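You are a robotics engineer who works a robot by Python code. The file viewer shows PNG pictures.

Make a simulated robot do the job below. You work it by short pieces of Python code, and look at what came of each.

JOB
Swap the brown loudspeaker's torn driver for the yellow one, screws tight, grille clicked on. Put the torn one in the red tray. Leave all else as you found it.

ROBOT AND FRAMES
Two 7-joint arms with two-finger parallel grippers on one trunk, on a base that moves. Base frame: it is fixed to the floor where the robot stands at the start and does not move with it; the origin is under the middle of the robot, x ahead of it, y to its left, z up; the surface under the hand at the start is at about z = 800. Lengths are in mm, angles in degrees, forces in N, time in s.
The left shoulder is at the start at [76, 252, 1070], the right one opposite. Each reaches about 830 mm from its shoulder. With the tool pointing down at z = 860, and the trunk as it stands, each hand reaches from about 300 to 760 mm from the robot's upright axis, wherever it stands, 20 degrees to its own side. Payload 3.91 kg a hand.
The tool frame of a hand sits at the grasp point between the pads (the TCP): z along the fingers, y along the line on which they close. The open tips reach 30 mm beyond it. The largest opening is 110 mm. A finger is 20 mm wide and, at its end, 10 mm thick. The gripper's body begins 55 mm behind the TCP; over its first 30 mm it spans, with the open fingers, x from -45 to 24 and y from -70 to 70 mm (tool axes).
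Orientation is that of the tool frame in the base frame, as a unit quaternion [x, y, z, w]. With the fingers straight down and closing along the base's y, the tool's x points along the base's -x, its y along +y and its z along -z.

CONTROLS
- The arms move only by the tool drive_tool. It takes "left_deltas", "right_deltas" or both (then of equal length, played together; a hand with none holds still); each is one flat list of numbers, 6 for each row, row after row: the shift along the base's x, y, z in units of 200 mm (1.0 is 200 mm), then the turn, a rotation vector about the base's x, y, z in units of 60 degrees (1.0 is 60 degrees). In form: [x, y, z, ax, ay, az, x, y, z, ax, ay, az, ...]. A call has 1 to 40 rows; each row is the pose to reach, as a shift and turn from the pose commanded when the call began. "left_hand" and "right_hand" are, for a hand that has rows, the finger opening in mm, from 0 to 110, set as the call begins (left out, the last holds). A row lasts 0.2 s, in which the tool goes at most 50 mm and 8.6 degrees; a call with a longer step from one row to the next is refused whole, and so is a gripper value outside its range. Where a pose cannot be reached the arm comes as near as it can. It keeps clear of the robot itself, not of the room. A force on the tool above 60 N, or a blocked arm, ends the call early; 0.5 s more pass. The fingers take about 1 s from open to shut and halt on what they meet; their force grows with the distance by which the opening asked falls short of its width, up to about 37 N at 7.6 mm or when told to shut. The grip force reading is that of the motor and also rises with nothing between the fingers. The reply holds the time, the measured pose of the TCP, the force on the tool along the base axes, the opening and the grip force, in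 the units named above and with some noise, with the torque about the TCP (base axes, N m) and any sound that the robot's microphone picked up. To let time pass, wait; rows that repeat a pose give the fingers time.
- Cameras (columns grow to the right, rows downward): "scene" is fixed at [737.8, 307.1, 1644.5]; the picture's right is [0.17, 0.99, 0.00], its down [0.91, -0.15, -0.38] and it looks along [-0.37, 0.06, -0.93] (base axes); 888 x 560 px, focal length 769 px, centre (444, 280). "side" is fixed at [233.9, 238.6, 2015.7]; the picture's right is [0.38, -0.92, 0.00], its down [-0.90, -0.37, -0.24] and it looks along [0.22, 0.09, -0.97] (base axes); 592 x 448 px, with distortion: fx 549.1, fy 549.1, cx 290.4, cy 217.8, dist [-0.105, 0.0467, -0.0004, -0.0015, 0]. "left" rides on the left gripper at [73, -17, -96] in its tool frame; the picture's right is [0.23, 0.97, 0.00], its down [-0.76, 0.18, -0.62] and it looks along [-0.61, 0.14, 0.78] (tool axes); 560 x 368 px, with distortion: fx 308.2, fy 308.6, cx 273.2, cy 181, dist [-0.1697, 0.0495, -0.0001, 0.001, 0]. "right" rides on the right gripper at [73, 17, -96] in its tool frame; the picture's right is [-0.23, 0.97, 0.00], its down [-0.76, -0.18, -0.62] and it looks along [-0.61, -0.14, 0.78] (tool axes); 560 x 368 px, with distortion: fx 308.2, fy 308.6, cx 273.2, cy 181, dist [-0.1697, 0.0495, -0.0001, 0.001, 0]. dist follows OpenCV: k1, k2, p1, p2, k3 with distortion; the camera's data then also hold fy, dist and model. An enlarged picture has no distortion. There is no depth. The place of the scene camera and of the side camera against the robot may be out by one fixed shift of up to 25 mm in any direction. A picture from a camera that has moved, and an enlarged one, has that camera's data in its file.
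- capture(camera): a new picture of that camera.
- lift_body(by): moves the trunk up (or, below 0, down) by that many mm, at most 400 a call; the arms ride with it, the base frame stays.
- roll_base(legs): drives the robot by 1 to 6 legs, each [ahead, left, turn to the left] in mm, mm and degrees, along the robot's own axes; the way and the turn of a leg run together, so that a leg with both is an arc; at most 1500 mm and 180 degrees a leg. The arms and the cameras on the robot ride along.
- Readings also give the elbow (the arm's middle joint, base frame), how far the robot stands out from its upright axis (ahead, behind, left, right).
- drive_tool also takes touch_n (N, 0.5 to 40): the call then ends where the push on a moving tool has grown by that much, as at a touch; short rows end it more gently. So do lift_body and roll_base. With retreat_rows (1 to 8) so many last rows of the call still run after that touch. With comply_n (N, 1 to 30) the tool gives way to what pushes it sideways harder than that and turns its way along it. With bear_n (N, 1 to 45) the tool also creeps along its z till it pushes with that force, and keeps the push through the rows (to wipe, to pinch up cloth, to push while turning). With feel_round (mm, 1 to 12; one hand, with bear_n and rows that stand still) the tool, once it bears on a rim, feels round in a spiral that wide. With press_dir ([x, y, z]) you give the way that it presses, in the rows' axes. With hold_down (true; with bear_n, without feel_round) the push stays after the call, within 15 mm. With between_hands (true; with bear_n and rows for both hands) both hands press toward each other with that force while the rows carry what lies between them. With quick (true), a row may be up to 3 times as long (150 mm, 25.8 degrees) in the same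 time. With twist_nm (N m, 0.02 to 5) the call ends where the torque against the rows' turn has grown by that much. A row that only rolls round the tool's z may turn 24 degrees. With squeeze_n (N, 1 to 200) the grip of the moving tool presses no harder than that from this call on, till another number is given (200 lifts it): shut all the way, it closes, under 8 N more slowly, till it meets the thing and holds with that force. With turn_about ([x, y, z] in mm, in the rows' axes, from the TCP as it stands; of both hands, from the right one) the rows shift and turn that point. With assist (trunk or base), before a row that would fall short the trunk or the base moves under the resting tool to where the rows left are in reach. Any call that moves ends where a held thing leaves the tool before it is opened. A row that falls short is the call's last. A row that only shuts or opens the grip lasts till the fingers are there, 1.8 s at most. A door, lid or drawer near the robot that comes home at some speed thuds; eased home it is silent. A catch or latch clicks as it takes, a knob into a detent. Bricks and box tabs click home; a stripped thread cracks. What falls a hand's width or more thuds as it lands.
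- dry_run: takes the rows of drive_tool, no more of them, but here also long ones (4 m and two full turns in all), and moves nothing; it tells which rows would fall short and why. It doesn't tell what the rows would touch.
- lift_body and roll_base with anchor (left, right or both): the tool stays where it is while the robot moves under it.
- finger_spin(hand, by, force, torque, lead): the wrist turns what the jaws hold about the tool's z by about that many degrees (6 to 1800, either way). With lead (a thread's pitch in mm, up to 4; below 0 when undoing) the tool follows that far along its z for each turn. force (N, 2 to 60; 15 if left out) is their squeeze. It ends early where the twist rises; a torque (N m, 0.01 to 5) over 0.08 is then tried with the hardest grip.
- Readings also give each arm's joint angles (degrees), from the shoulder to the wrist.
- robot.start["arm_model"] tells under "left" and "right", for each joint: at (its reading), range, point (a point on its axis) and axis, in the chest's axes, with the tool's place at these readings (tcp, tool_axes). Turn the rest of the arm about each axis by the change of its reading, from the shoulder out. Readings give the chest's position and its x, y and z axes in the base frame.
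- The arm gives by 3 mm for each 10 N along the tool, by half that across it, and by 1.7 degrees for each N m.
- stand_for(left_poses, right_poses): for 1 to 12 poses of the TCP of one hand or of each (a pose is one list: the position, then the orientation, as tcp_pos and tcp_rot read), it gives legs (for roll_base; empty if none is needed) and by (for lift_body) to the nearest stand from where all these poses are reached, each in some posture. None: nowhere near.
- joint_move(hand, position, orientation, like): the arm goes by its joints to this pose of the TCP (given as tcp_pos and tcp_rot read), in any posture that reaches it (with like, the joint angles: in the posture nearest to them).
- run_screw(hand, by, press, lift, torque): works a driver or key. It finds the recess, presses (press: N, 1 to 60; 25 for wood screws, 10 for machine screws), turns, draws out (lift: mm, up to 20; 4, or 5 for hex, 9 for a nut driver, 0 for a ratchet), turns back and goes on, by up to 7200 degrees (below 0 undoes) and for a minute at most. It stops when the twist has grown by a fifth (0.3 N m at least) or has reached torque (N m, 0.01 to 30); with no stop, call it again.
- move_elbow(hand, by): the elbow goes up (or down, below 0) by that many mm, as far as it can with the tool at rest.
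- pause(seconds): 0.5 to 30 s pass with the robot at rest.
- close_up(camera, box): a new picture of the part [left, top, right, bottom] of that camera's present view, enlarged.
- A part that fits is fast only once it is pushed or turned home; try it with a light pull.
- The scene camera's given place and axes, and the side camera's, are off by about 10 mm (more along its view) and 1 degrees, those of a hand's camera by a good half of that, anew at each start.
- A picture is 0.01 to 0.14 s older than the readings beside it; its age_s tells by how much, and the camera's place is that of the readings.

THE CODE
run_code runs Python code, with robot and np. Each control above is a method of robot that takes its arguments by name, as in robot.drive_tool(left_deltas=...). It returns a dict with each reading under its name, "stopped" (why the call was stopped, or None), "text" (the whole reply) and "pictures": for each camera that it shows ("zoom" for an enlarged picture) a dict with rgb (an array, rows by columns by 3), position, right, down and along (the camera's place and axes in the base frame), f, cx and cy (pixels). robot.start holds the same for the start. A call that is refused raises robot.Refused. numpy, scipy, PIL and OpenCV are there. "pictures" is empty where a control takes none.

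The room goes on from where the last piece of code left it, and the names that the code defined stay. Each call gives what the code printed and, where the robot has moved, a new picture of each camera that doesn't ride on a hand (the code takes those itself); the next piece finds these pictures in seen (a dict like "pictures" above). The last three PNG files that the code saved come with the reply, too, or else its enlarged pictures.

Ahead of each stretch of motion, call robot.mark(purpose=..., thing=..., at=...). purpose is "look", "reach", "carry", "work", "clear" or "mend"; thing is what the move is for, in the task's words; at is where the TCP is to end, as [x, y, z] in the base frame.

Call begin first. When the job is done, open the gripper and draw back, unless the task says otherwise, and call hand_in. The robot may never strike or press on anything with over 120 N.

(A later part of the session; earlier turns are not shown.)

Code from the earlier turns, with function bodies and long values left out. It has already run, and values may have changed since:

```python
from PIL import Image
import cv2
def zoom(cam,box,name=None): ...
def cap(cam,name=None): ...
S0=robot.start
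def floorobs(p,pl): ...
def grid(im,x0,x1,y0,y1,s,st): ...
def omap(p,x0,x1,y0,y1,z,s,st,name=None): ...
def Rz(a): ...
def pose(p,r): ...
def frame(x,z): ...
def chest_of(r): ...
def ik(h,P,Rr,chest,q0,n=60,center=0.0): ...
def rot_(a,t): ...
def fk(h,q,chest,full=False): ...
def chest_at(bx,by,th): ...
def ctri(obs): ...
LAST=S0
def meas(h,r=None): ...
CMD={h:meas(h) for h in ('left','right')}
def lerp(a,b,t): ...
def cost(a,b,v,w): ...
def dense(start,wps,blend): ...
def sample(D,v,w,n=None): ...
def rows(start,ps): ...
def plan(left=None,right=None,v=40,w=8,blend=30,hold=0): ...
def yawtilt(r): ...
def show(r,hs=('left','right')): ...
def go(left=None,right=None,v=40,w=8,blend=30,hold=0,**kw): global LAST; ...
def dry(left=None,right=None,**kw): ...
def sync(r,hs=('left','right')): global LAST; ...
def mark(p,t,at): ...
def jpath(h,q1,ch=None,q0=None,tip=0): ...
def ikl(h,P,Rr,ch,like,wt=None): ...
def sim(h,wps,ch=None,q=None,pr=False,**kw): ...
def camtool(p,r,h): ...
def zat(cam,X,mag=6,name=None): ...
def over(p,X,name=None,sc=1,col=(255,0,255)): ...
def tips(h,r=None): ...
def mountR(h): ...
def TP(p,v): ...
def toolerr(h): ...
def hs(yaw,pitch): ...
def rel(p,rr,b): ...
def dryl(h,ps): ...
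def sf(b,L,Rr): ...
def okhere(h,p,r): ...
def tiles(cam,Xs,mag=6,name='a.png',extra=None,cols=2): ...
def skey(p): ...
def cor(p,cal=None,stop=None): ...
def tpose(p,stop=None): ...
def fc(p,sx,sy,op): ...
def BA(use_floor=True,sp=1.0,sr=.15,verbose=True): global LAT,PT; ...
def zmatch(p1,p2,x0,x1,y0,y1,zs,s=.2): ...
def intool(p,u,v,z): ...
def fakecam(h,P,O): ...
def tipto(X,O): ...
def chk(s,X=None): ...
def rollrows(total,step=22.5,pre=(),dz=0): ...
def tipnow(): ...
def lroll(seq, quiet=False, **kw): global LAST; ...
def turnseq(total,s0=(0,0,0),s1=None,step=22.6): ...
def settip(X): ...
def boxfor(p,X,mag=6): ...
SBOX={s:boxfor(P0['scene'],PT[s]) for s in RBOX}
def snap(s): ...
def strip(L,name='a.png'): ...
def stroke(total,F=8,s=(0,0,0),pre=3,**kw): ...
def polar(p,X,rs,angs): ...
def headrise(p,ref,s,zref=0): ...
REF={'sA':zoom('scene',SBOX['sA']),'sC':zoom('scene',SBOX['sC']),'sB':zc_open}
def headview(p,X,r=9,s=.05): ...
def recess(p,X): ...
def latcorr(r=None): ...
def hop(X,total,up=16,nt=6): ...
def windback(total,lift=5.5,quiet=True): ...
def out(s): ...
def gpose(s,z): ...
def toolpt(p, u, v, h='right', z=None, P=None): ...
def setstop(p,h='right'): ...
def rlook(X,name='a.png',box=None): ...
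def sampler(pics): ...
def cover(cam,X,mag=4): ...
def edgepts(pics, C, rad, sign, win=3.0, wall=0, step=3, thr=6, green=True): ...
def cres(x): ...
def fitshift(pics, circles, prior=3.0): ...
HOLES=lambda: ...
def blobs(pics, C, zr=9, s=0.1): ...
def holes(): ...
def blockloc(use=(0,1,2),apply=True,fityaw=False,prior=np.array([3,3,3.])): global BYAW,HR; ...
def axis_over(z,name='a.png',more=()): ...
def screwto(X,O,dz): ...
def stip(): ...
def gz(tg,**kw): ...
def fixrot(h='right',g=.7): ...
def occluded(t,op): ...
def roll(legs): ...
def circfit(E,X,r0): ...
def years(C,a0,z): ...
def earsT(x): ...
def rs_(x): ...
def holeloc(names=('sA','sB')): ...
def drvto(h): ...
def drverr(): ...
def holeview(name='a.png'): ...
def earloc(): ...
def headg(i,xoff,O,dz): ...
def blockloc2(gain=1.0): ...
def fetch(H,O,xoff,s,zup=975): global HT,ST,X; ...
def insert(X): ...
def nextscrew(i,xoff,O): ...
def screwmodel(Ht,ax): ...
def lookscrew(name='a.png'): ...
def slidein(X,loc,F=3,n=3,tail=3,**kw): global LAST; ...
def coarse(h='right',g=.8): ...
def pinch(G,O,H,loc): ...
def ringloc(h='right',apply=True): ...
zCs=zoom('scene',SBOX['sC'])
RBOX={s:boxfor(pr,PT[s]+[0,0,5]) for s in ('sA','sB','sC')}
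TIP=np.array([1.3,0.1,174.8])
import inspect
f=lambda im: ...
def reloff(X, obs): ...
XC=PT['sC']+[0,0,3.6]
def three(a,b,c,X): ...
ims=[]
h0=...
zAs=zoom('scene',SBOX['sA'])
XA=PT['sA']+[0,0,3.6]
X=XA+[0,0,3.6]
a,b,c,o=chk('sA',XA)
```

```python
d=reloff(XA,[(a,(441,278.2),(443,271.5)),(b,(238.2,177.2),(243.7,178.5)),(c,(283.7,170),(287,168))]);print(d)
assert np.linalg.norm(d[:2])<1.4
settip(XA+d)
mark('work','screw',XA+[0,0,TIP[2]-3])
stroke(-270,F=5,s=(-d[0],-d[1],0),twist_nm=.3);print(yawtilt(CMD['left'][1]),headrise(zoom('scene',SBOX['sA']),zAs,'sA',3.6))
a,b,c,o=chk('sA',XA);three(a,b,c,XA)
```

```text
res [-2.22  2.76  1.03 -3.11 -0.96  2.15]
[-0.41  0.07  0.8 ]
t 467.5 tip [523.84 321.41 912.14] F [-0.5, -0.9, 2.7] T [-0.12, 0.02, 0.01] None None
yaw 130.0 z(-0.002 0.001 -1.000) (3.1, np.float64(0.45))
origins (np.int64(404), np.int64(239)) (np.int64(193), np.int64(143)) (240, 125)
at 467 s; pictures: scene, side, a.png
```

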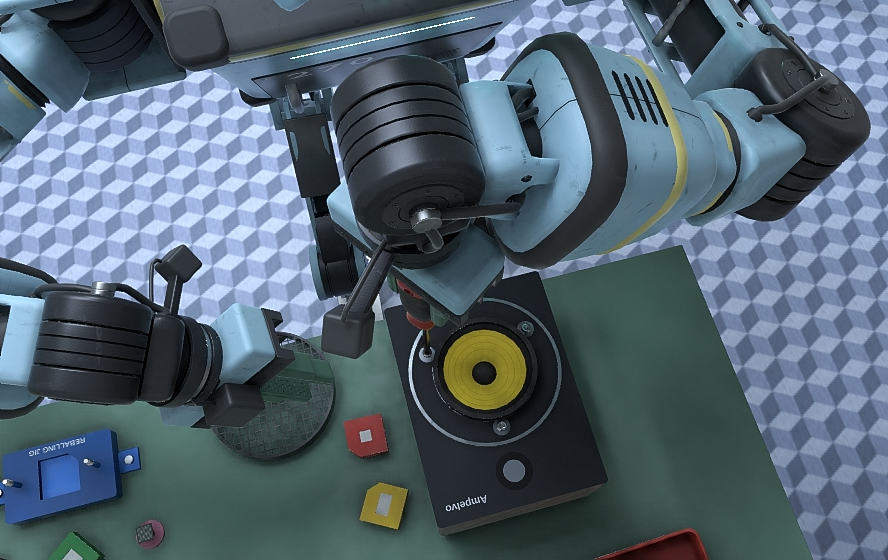

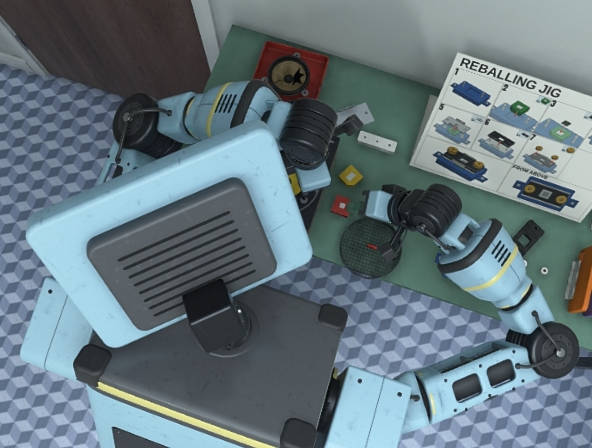

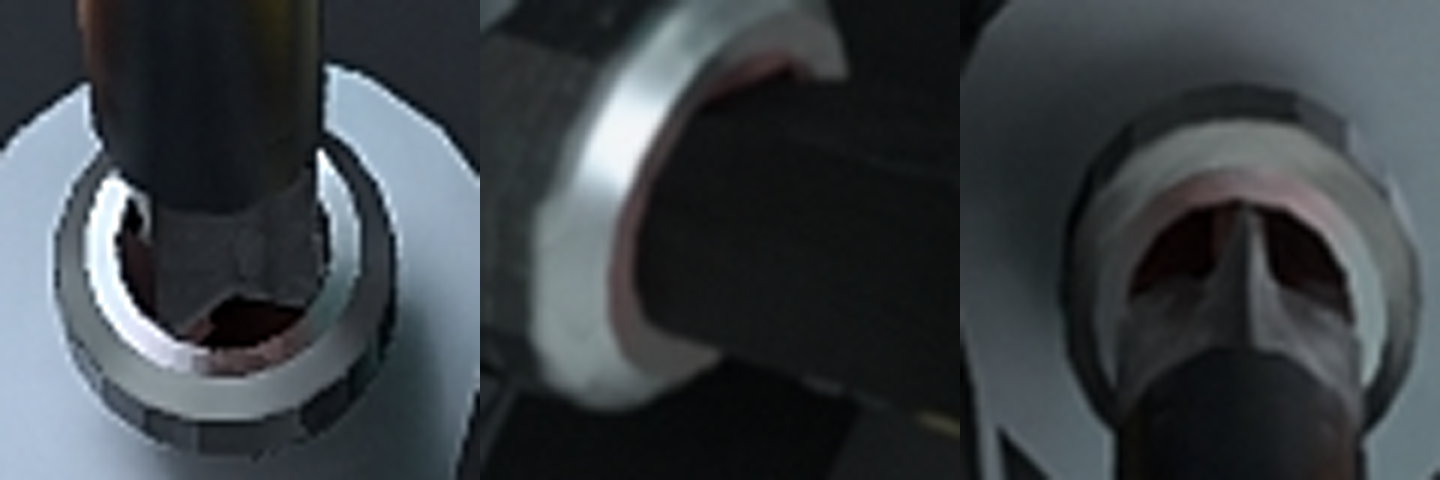

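```python
ims=[];h0=3.1
for k in range(4):
    windback(270,lift=6)
    r=stroke(-270,F=8,twist_nm=.3);ims.append(snap('sA'));h=headrise(zoom('scene',SBOX['sA']),zAs,'sA',3.6);print(yawtilt(CMD['left'][1]),h,headrise(zoom('scene',SBOX['sA']),REF['sA'],'sA',0) if 'sA' in REF else '')
    if r['stopped'] or h[0]>h0-.2: break
    h0=h[0]
Image.fromarray(np.hstack(ims)).save('a.png')
```

```text
t 474.9 tip [523.84 321.41 911.57] F [-1.0, -0.4, 6.1] T [0.0, 0.14, -0.01] None None
yaw 130.0 z(-0.002 0.001 -1.000) (2.45, np.float64(0.48)) (2.5, np.float64(0.37))
t 482.3 tip [523.84 321.41 911.15] F [-0.4, 0.2, 6.2] T [-0.11, 0.04, -0.02] None None
yaw 130.0 z(-0.002 0.001 -1.000) (1.9, np.float64(0.52)) (1.9, np.float64(0.39))
t 489.8 tip [523.84 321.41 910.57] F [-0.9, 0.6, 7.0] T [0.08, -0.01, -0.01] None None
yaw 130.0 z(-0.002 0.001 -1.000) (1.2, np.float64(0.55)) (1.25, np.float64(0.41))
t 497.2 tip [523.84 321.41 909.83] F [-1.7, -0.8, 6.5] T [-0.14, 0.02, -0.01] None None
yaw 130.0 z(-0.002 0.001 -1.000) (0.65, np.float64(0.55)) (0.8, np.float64(0.42))
at 497 s; pictures: scene, side, a.png
```

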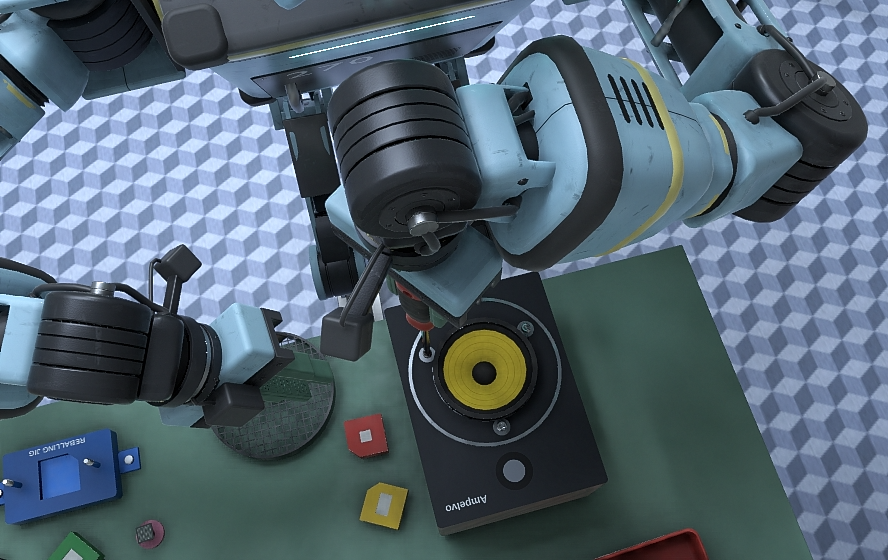

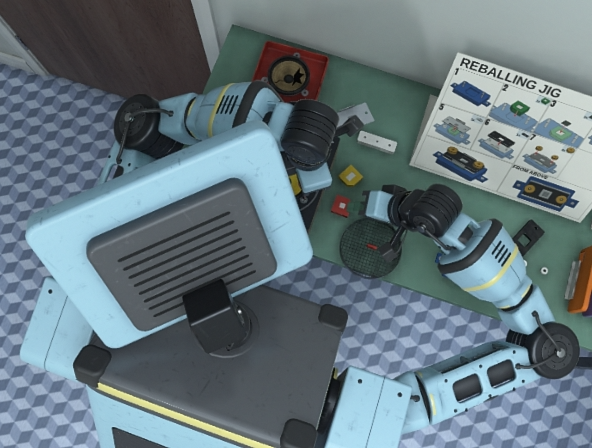

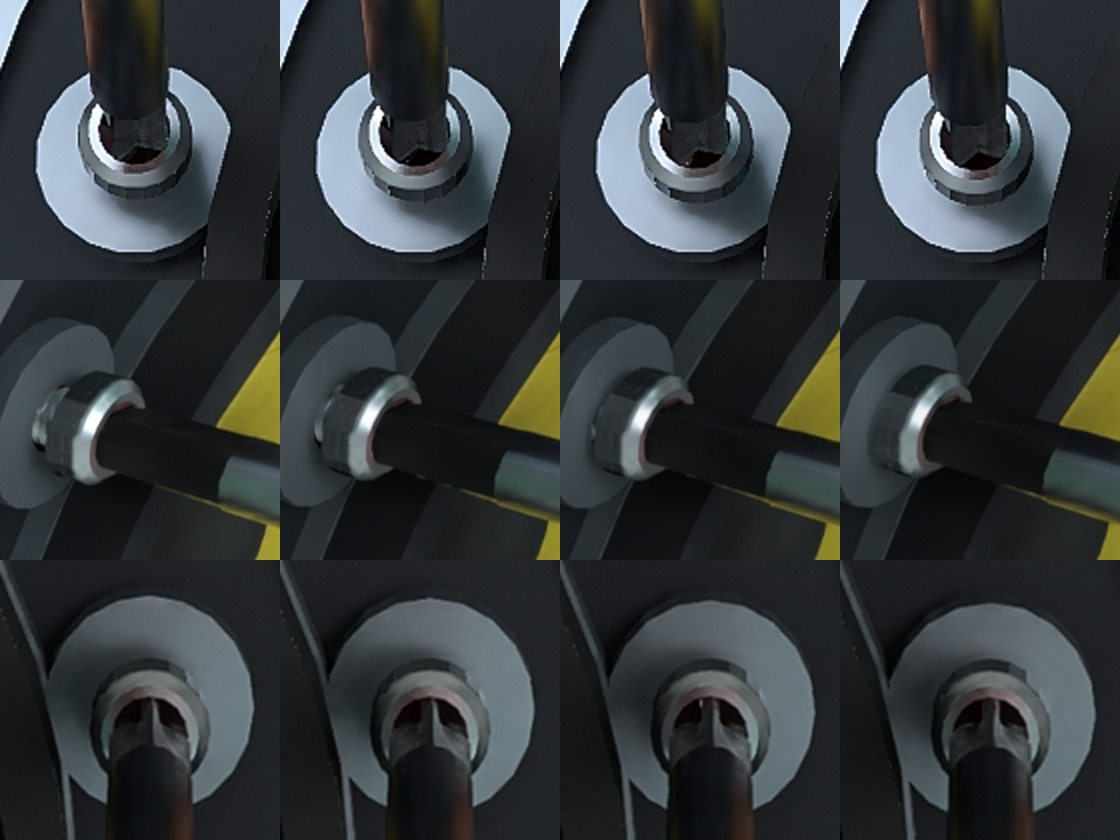

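```python
def tight(fast,slow,F=14,tw=.25,s=(0,0,0),pre=4,step=8):
    s=np.array(s,float);seq=[(s,0)]*pre+(turnseq(-fast,s) if fast else [])+[(q,a-fast) for q,a in turnseq(-slow,s,step=step)]
    r=lroll(seq,bear_n=F,twist_nm=tw,quiet=True)
    print('t',r['time_s'],'tip',tipnow(),'F',r['left_ft_force'],'T',r['left_ft_torque'],r['stopped'],r.get('heard'),yawtilt(meas('left')[1]));return r
windback(270,lift=6)
r=tight(200,70,F=12,tw=.2,step=14)
print(headrise(zoom('scene',SBOX['sA']),zAs,'sA',3.6),headrise(zoom('scene',SBOX['sA']),REF['sA'],'sA',0))
Image.fromarray(np.hstack([ims[-1],snap('sA')])).save('a.png')
```

```text
t 505.1 tip [523.84 321.41 909.38] F [1.2, 0.5, 9.5] T [0.03, -0.04, 0.0] None None yaw 130.3 z(0.003 0.001 -1.000)
(-0.05, np.float64(0.54)) (0.2, np.float64(0.42))
at 505 s; pictures: scene, side, a.png
```

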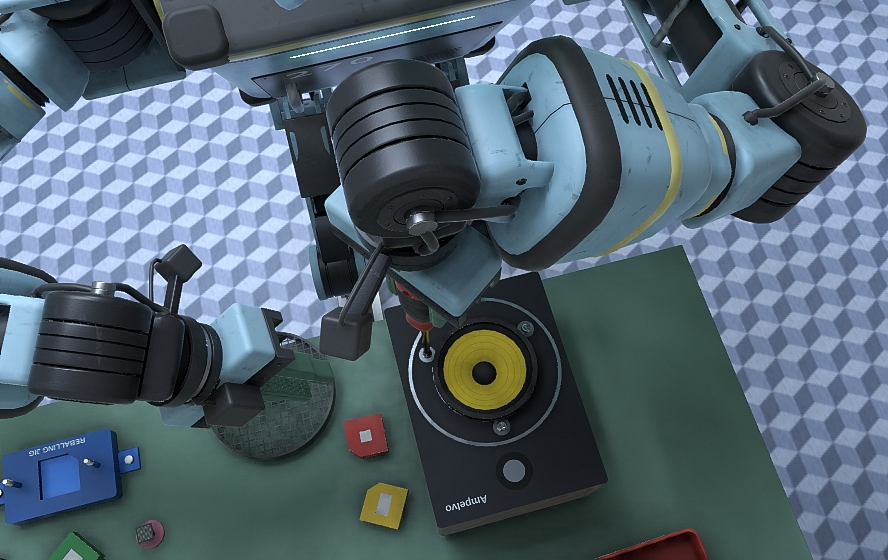

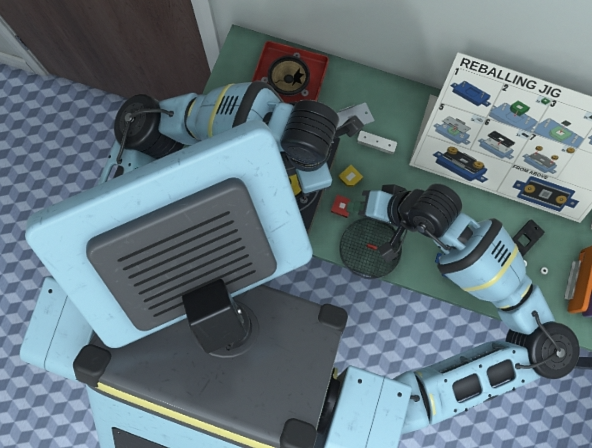

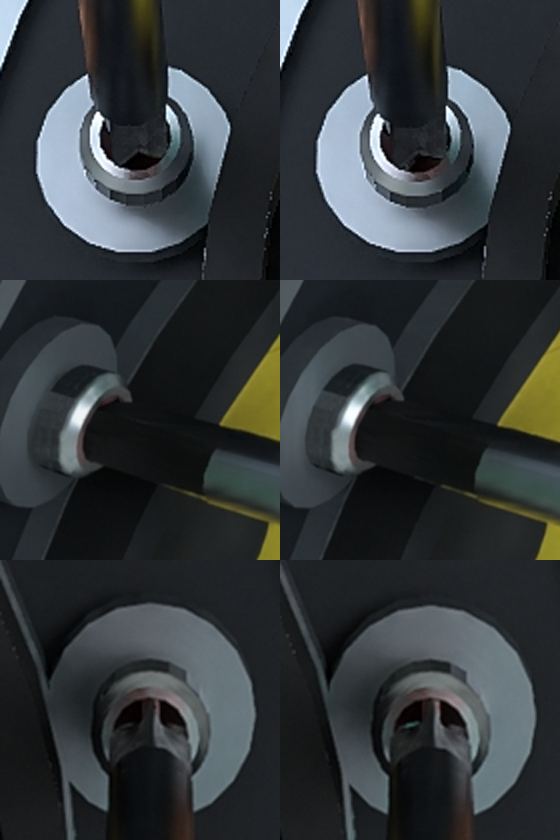

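```python
windback(270,lift=6)
r=tight(0,200,F=16,tw=.3,step=8)
print(r['text'])
print(headrise(zoom('scene',SBOX['sA']),zAs,'sA',3.6),headrise(zoom('scene',SBOX['sA']),REF['sA'],'sA',0))
Image.fromarray(np.hstack([ims[-1],snap('sA')])).save('a.png')
```

```text
t 514.7 tip [523.84 321.41 908.77] F [0.4, 1.1, 15.7] T [0.17, 0.06, 0.17] None None yaw -159.5 z(0.003 0.005 -1.000)
time_s: 514.7
left_tcp_pos: [522.4, 319.3, 1084.8]
left_tcp_rot: [0.984, 0.178, 0.002, -0.002]
left_ft_force: [0.4, 1.1, 15.7]
left_ft_torque: [0.17, 0.06, 0.17]
left_opening: 32.4
left_grip_force: 36.7
left_joint angles: [134.1, 4.7, -69.1, 89.9, 103.2, -111.7, -74.0]
left_elbow: [470.0, 600.6, 1154.9]
right_tcp_pos: [539.6, 199.7, 960.7]
right_tcp_rot: [-0.115, 0.947, 0.298, 0.035]
right_ft_force: [0.5, -0.2, -0.1]
right_ft_torque: [0.01, -0.02, -0.02]
right_opening: 20.3
right_grip_force: 0.1
right_joint angles: [110.7, 57.8, -68.8, 123.7, -75.7, 70.4, -125.2]
right_elbow: [407.0, -177.0, 1045.9]
left joints allow a turn about the tool's z of: [90.0, -260.0]
trunk travel left (down, up): [-336.0, 178.0]
robot x, y, heading: [93.1, 316.3, 4.3]
stands out: [520.0, 310.0, 320.0, 590.0]
chest position: [151.2, 322.9, 1082.4]
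chest axes: [[0.8495, 0.0653, -0.5235], [-0.0767, 0.9971, -0.0001], [0.5219, 0.0402, 0.852]]
(-0.5, np.float64(0.53)) (-0.35, np.float64(0.36))
at 515 s; pictures: scene, side, a.png
```

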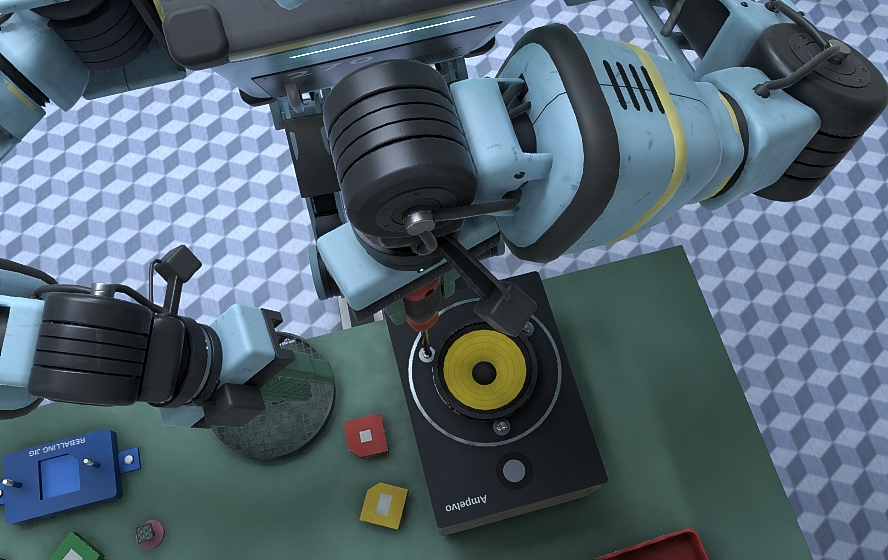

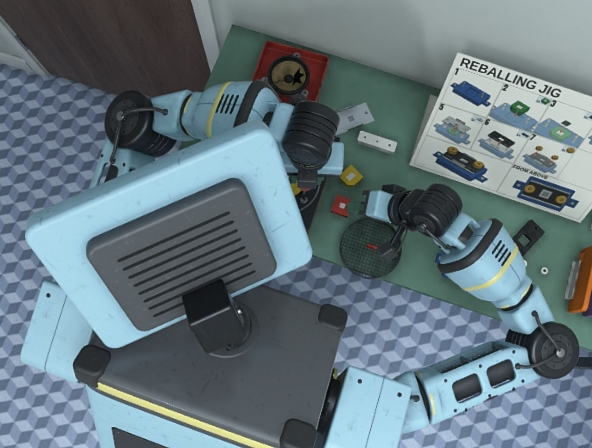

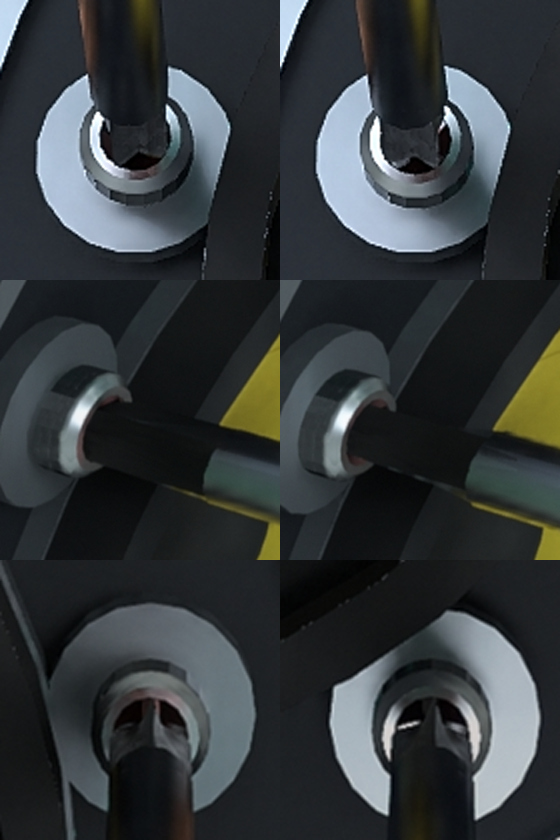

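```python
r=tight(0,70,F=18,tw=.2,step=4,pre=0)
print(headrise(zoom('scene',SBOX['sA']),zAs,'sA',3.6),headrise(zoom('scene',SBOX['sA']),REF['sA'],'sA',0))
Image.fromarray(np.hstack([ims[-1],snap('sA')])).save('a.png');print({k:v for k,v in r.items() if k not in S0 and k not in('text','pictures')},r['left_opening'])
```

```text
t 517.9 tip [523.84 321.41 909.31] F [-1.0, -0.2, -0.2] T [0.0, 0.07, 0.09] stopped in row 8 (left hand): the torque grew by the amount asked; the commanded pose is now the measured one None yaw 174.6 z(-0.000 -0.002 -1.000)
(-0.4, np.float64(0.64)) (-0.2, np.float64(0.47))
{"left joints allow a turn about the tool's z of": [70.0, -290.0], 'stopped in row 8 (left hand)': 'the torque grew by the amount asked; the commanded pose is now the measured one'} 32.4
at 518 s; pictures: scene, side, a.png
```

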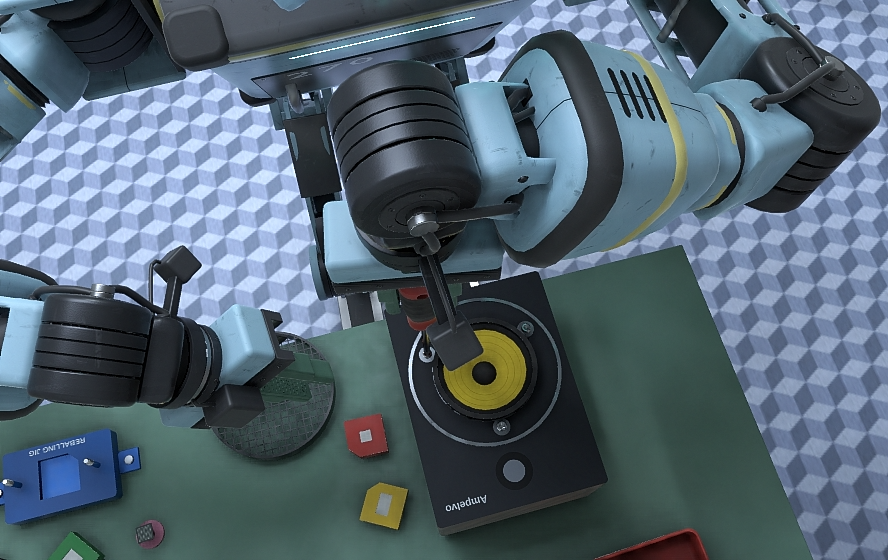

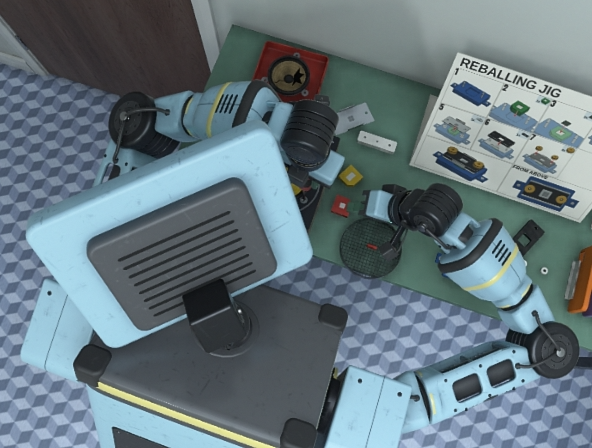

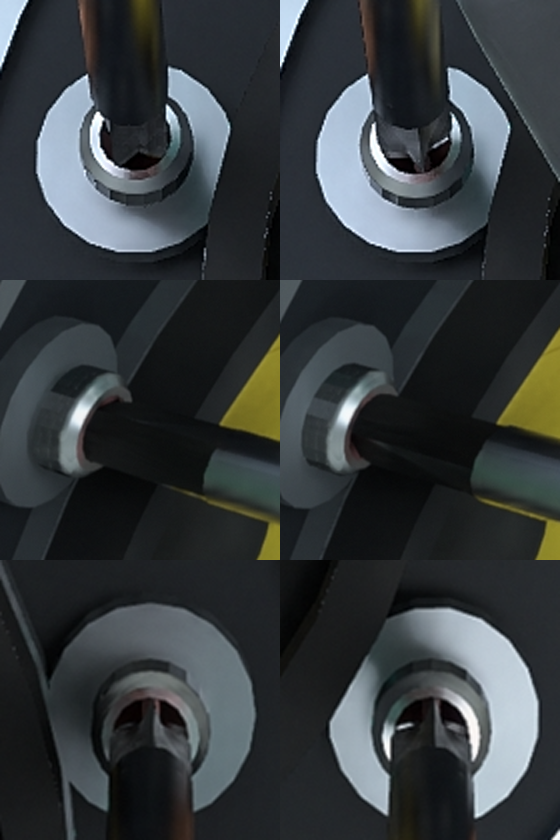

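```python
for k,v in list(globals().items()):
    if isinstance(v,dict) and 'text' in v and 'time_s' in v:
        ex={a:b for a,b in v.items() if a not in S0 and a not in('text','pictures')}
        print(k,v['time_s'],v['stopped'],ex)
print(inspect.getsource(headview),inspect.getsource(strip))
z=zoom('scene',SBOX['sA'])
strip([headview(REF['sA'],PT['sA']),headview(z,PT['sA'])])
```

```text
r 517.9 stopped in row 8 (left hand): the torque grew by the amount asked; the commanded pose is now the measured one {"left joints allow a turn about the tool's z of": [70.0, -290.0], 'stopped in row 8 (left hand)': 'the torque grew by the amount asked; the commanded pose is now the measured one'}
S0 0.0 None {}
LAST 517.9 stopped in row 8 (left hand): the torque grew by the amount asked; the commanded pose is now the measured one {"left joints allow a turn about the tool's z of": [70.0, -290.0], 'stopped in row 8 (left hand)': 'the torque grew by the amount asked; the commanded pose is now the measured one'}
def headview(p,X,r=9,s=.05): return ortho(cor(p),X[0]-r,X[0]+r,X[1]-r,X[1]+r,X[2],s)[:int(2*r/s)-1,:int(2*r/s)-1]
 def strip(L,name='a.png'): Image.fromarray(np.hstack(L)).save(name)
at 518 s; pictures: a.png
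```

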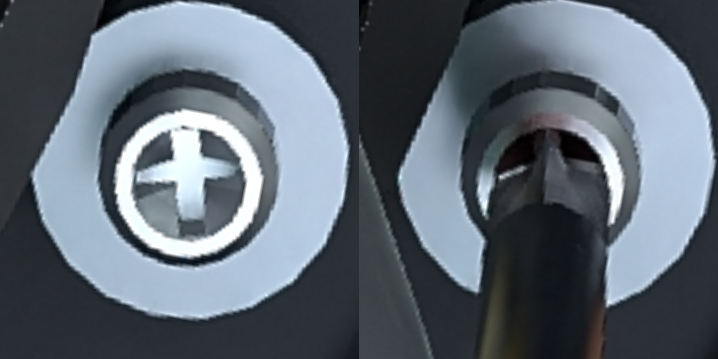

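```python
r=tight(0,15,F=20,tw=.6,step=3,pre=4)
z=zoom('scene',SBOX['sA'])
strip([headview(REF['sA'],PT['sA']),headview(z,PT['sA'])]);Image.fromarray(snap('sA')).save('b.png')
```

```text
t 520.9 tip [523.84 321.41 908.58] F [0.9, 1.3, 18.2] T [0.1, -0.02, 0.46] None None yaw 160.5 z(0.006 -0.003 -1.000)
at 521 s; pictures: scene, side, a.png, b.png
```

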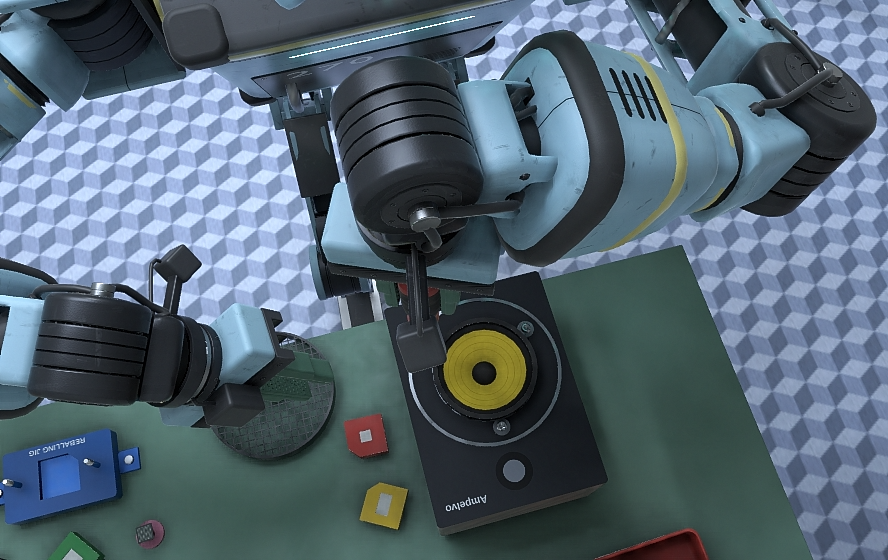

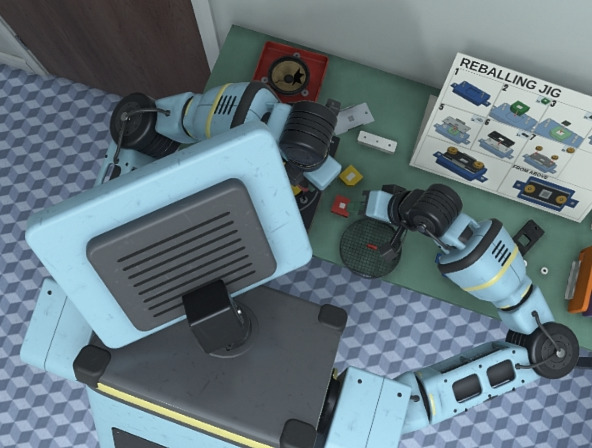

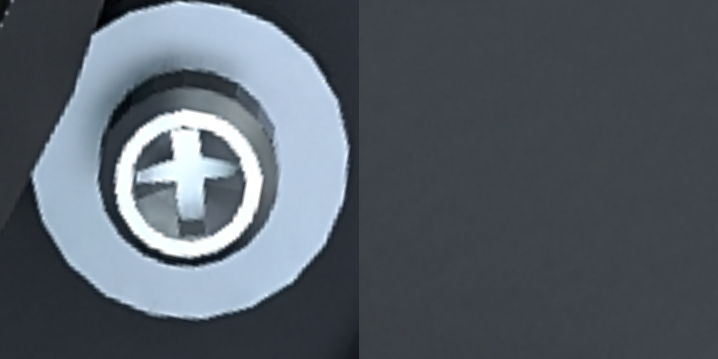

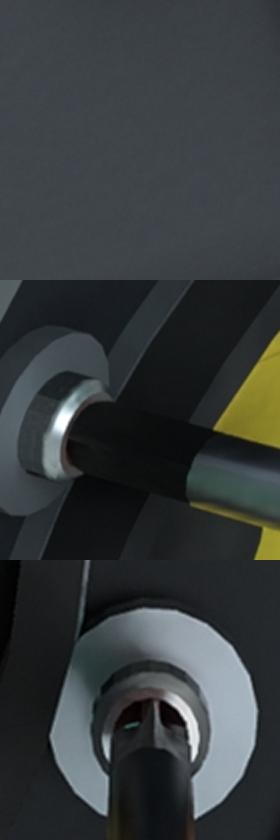

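```python
p=cap('left');c2=zoom('left',[222,25,315,86])
f=lambda im:cv2.resize(im,(369,369),interpolation=cv2.INTER_CUBIC)
Image.fromarray(np.hstack([cv2.resize(p['rgb'],(560,369)),f(c['rgb'][125:205,240:320]),f(c2['rgb'][125:205,240:320])])).save('a.png')
strip([headview(zoom('scene',SBOX[s]),PT[s]+[0,0,.5]) for s in('sB','sC')],'b.png')
```

```text
at 521 s; pictures: a.png, b.png
```

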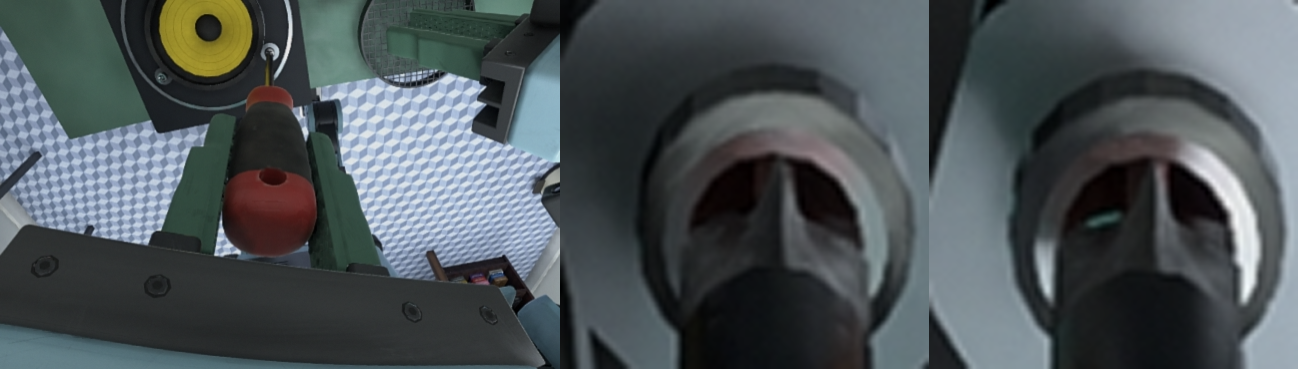

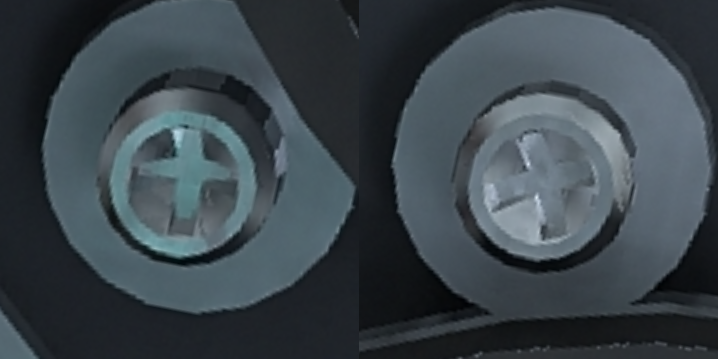

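```python
r=tight(0,10,F=21,tw=.2,step=3.4,pre=0)
c2=zoom('left',[222,25,315,86]);p=cap('left')
Image.fromarray(np.hstack([cv2.resize(p['rgb'],(560,369)),f(c['rgb'][125:205,240:320]),f(c2['rgb'][125:205,240:320])])).save('a.png')
```

```text
t 522.0 tip [523.84 321.41 908.98] F [-0.5, 0.5, 19.4] T [-0.02, 0.06, 0.55] None None yaw 150.8 z(0.003 -0.005 -1.000)
at 522 s; pictures: scene, side, a.png
```

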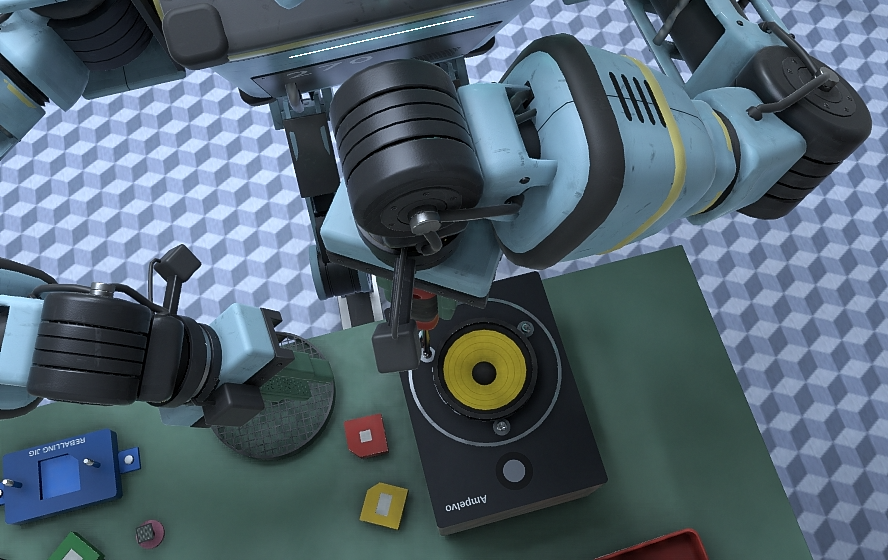

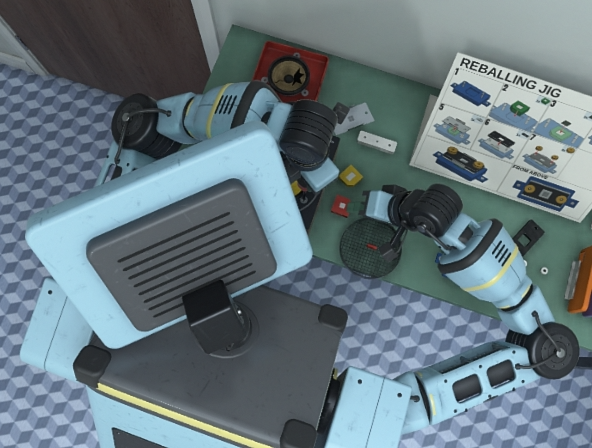

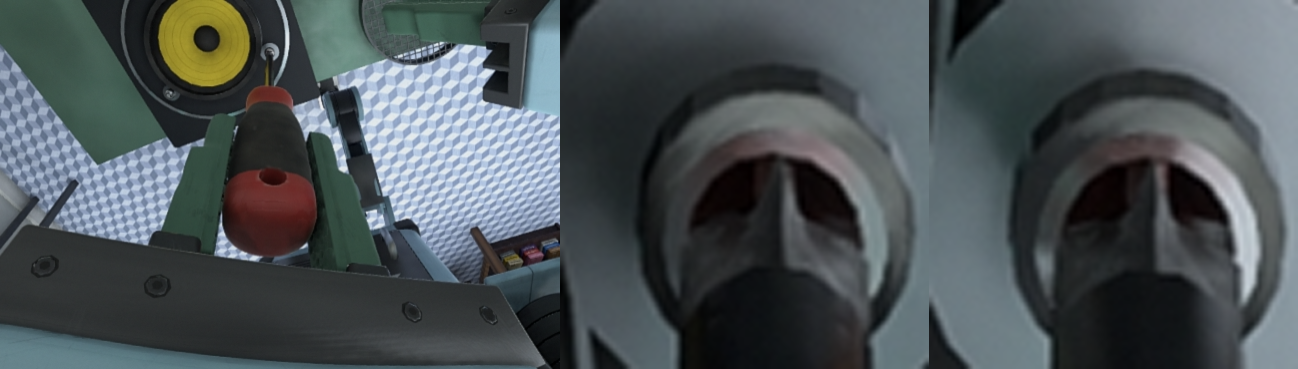

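```python
def hop2(X,total,up=18,nt=6):
    f=max(0,LAST['left_ft_force'][2]+1)*.38
    d=np.array(X)-tipnow()+latcorr();d[2]+=f
    seq=[(np.array([0,0,2.+f]),2.5),(np.array([0,0,14.+f]),2.5)];st=8.4
    for i in range(1,nt+1):
        t=i/nt;sm=min(1,t*1.15);sm=sm*sm*(3-2*sm);z=max(up+f,d[2]) if i<nt else d[2]+2
        seq.append((np.array([d[0]*sm,d[1]*sm,z]),2.5+st*i))
    a0=2.5+st*nt
    seq+=[(d,a0+a) for s,a in turnseq(total-a0)]
    seq[nt+1]=(d,seq[nt+1][1])
    r=lroll(seq);settip(X);return r
XC=PT['sC']+[0,0,.6];X=XC+[0,0,4.]
mark('reach','screw',X+[0,0,TIP[2]])
y0=np.degrees(np.arctan2(*(CMD['left'][1].apply([-1,0,0])[[1,0]])));print(y0)
hop2(X,93+360-y0)
a,b,c,o=chk('sC',XC);three(a,b,c,XC);print(yawtilt(CMD['left'][1]))
strip([headview(REF['sA'],PT['sA']),headview(zoom('scene',SBOX['sA']),PT['sA'])],'b.png')
```

```text
149.61255705013184
t 526.5 stopped: None {"left joints allow a turn about the tool's z of": [330.0, -30.0]}
left [604.7, 378.5, 1089.2] yaw 93.1 z(-0.007 -0.004 -1.000) F [0.4, -0.3, -0.5] T [-0.01, 0.01, 0.02] open 32.4 grip 37.0 q [157, 10, -106, 77, 127, -90, 150] el [421.0, 626.0, 1259.0]
  tip [605.18 376.24 923.38]
origins (np.int64(403), np.int64(239)) (np.int64(201), np.int64(137)) (240, 125)
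yaw 93.0 z(-0.002 0.001 -1.000)
at 527 s; pictures: scene, side, a.png, b.png
```

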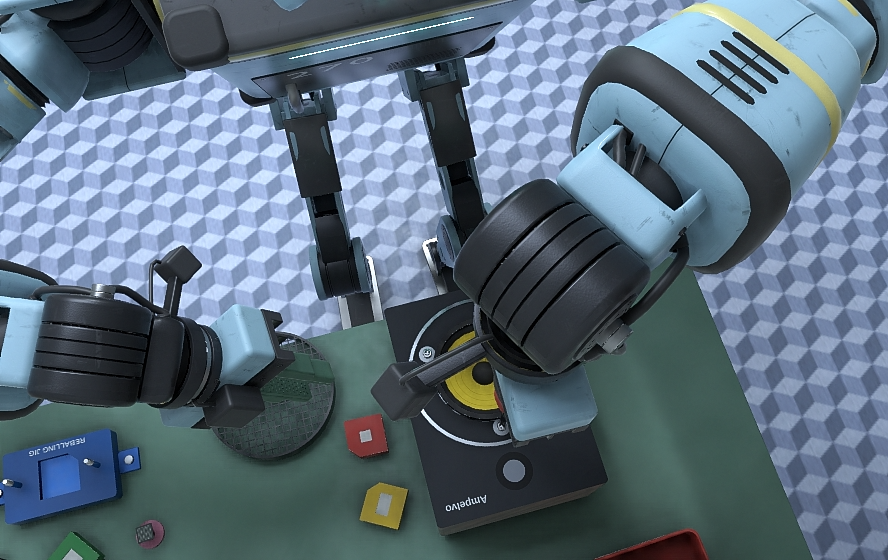

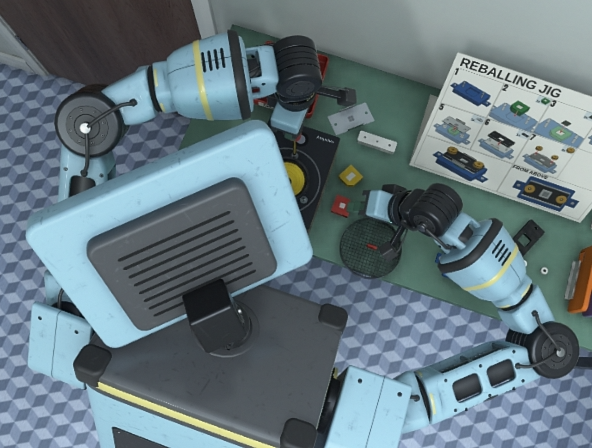

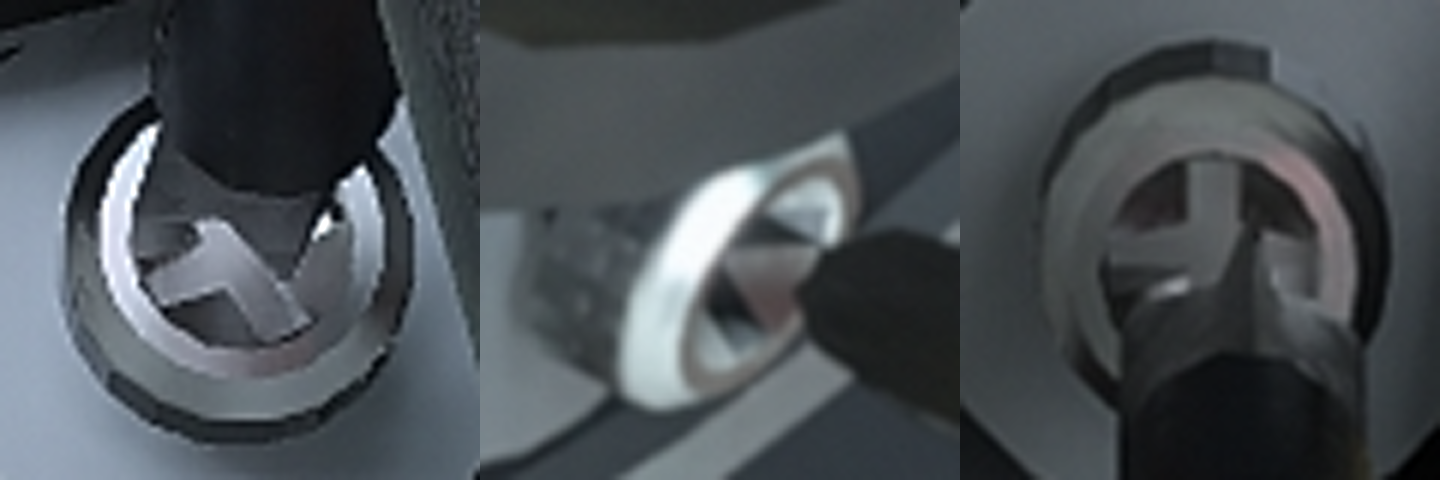

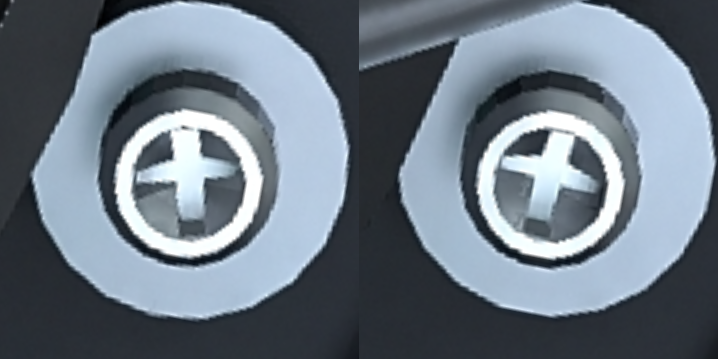

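```python
d=reloff(XC,[(a,(443.5,278.7),(443,274.8)),(b,(248.5,182.8),(254.3,185.7)),(c,(282.5,170),(287,170))]);print(d)
assert np.linalg.norm(d[:2])<1.4
settip(XC+d)
mark('work','screw',XC+[0,0,TIP[2]-3])
r=tight(200,70,F=12,tw=.2,step=14,s=(-d[0],-d[1],0),pre=3)
print(headrise(zoom('scene',SBOX['sC']),zCs,'sC',3.6),headrise(zoom('scene',SBOX['sC']),REF['sC'],'sC',0))
Image.fromarray(snap('sC')).save('a.png')
```

```text
res [-1.73  0.18  0.36 -0.99 -1.37  0.87]
[-0.39 -0.34  1.3 ]
t 531.0 tip [605.52 376.36 909.28] F [-0.3, 0.5, 9.7] T [0.01, 0.02, 0.02] None None yaw -176.7 z(0.006 0.000 -1.000)
(-0.15, np.float64(0.54)) (0.65, np.float64(0.43))
at 531 s; pictures: scene, side, a.png
```

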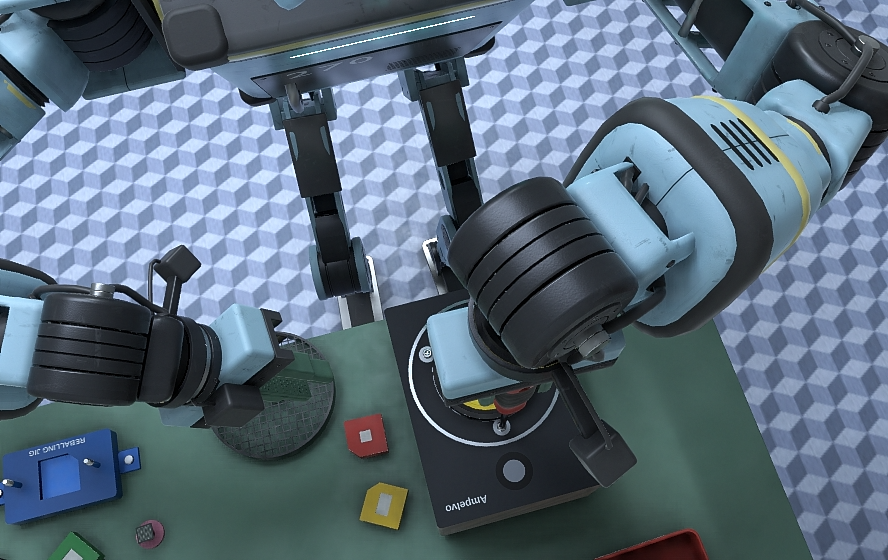

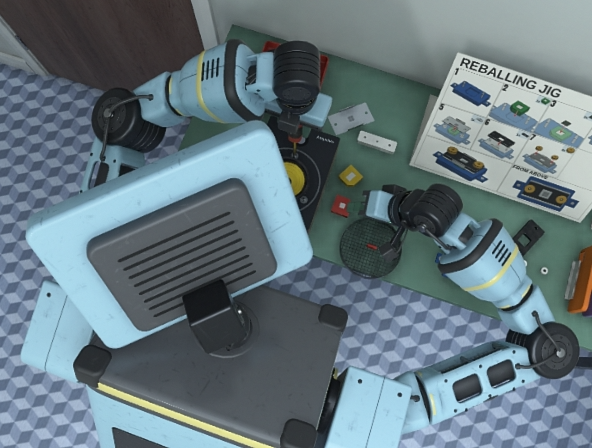

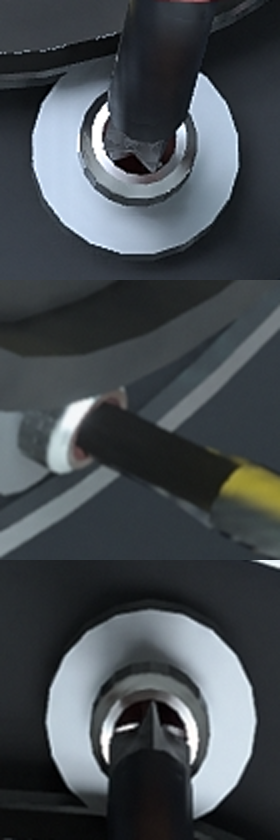

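```python
windback(270,lift=6)
r=tight(60,220,F=20,tw=.5,step=7,pre=4)
print(headrise(zoom('scene',SBOX['sC']),zCs,'sC',3.6),headrise(zoom('scene',SBOX['sC']),REF['sC'],'sC',0))
Image.fromarray(snap('sC')).save('a.png');print({k:v for k,v in r.items() if k not in S0 and k not in('text','pictures')},r['left_opening'])
```

```text
t 543.5 tip [605.52 376.36 908.75] F [0.0, 0.5, -0.3] T [0.06, 0.11, 0.02] stopped in row 36 (left hand): the torque grew by the amount asked; the commanded pose is now the measured one None yaw -157.0 z(-0.002 -0.009 -1.000)
(-0.45, np.float64(0.45)) (-0.1, np.float64(0.39))
{"left joints allow a turn about the tool's z of": [80.0, -280.0], 'stopped in row 36 (left hand)': 'the torque grew by the amount asked; the commanded pose is now the measured one'} 32.4
at 543 s; pictures: scene, side, a.png
```

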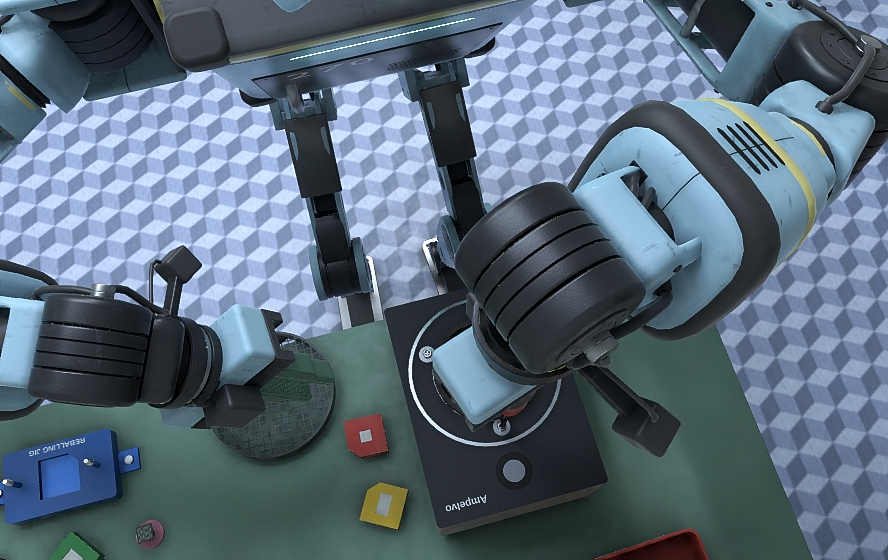

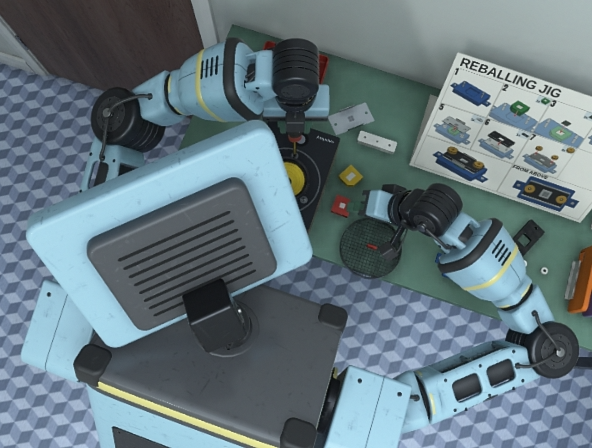

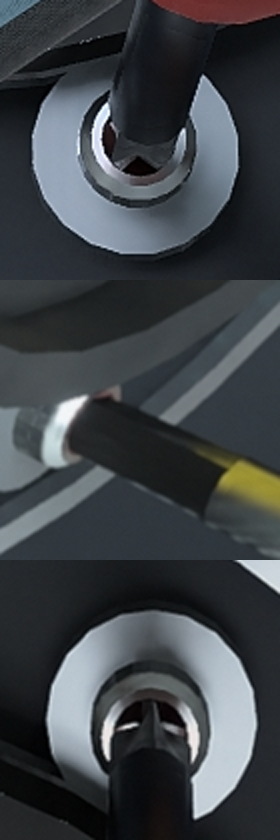

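```python
XB=PT['sB']+[0,0,.5];X=XB+[0,0,3.]
mark('reach','screw',X+[0,0,TIP[2]])
y0=np.degrees(np.arctan2(*(CMD['left'][1].apply([-1,0,0])[[1,0]])));print(y0)
hop2(X,75-y0)
a,b,c,o=chk('sB',XB);three(a,b,c,XB);print(yawtilt(CMD['left'][1]))
strip([headview(REF['sC'],PT['sC']),headview(zoom('scene',SBOX['sC']),PT['sC'])],'b.png')
```

```text
-157.04385820554953
t 547.1 stopped: None {"left joints allow a turn about the tool's z of": [330.0, -30.0]}
left [518.8, 424.7, 1089.3] yaw 75.3 z(-0.014 -0.001 -1.000) F [0.3, 0.4, -1.9] T [-0.02, 0.02, 0.02] open 32.4 grip 37.0 q [159, 24, -100, 102, 126, -90, 145] el [394.0, 706.0, 1262.0]
  tip [516.03 419.8  915.  ]
origins (np.int64(404), np.int64(240)) (np.int64(200), np.int64(144)) (240, 125)
yaw 75.0 z(-0.002 0.001 -1.000)
at 547 s; pictures: scene, side, a.png, b.png
```

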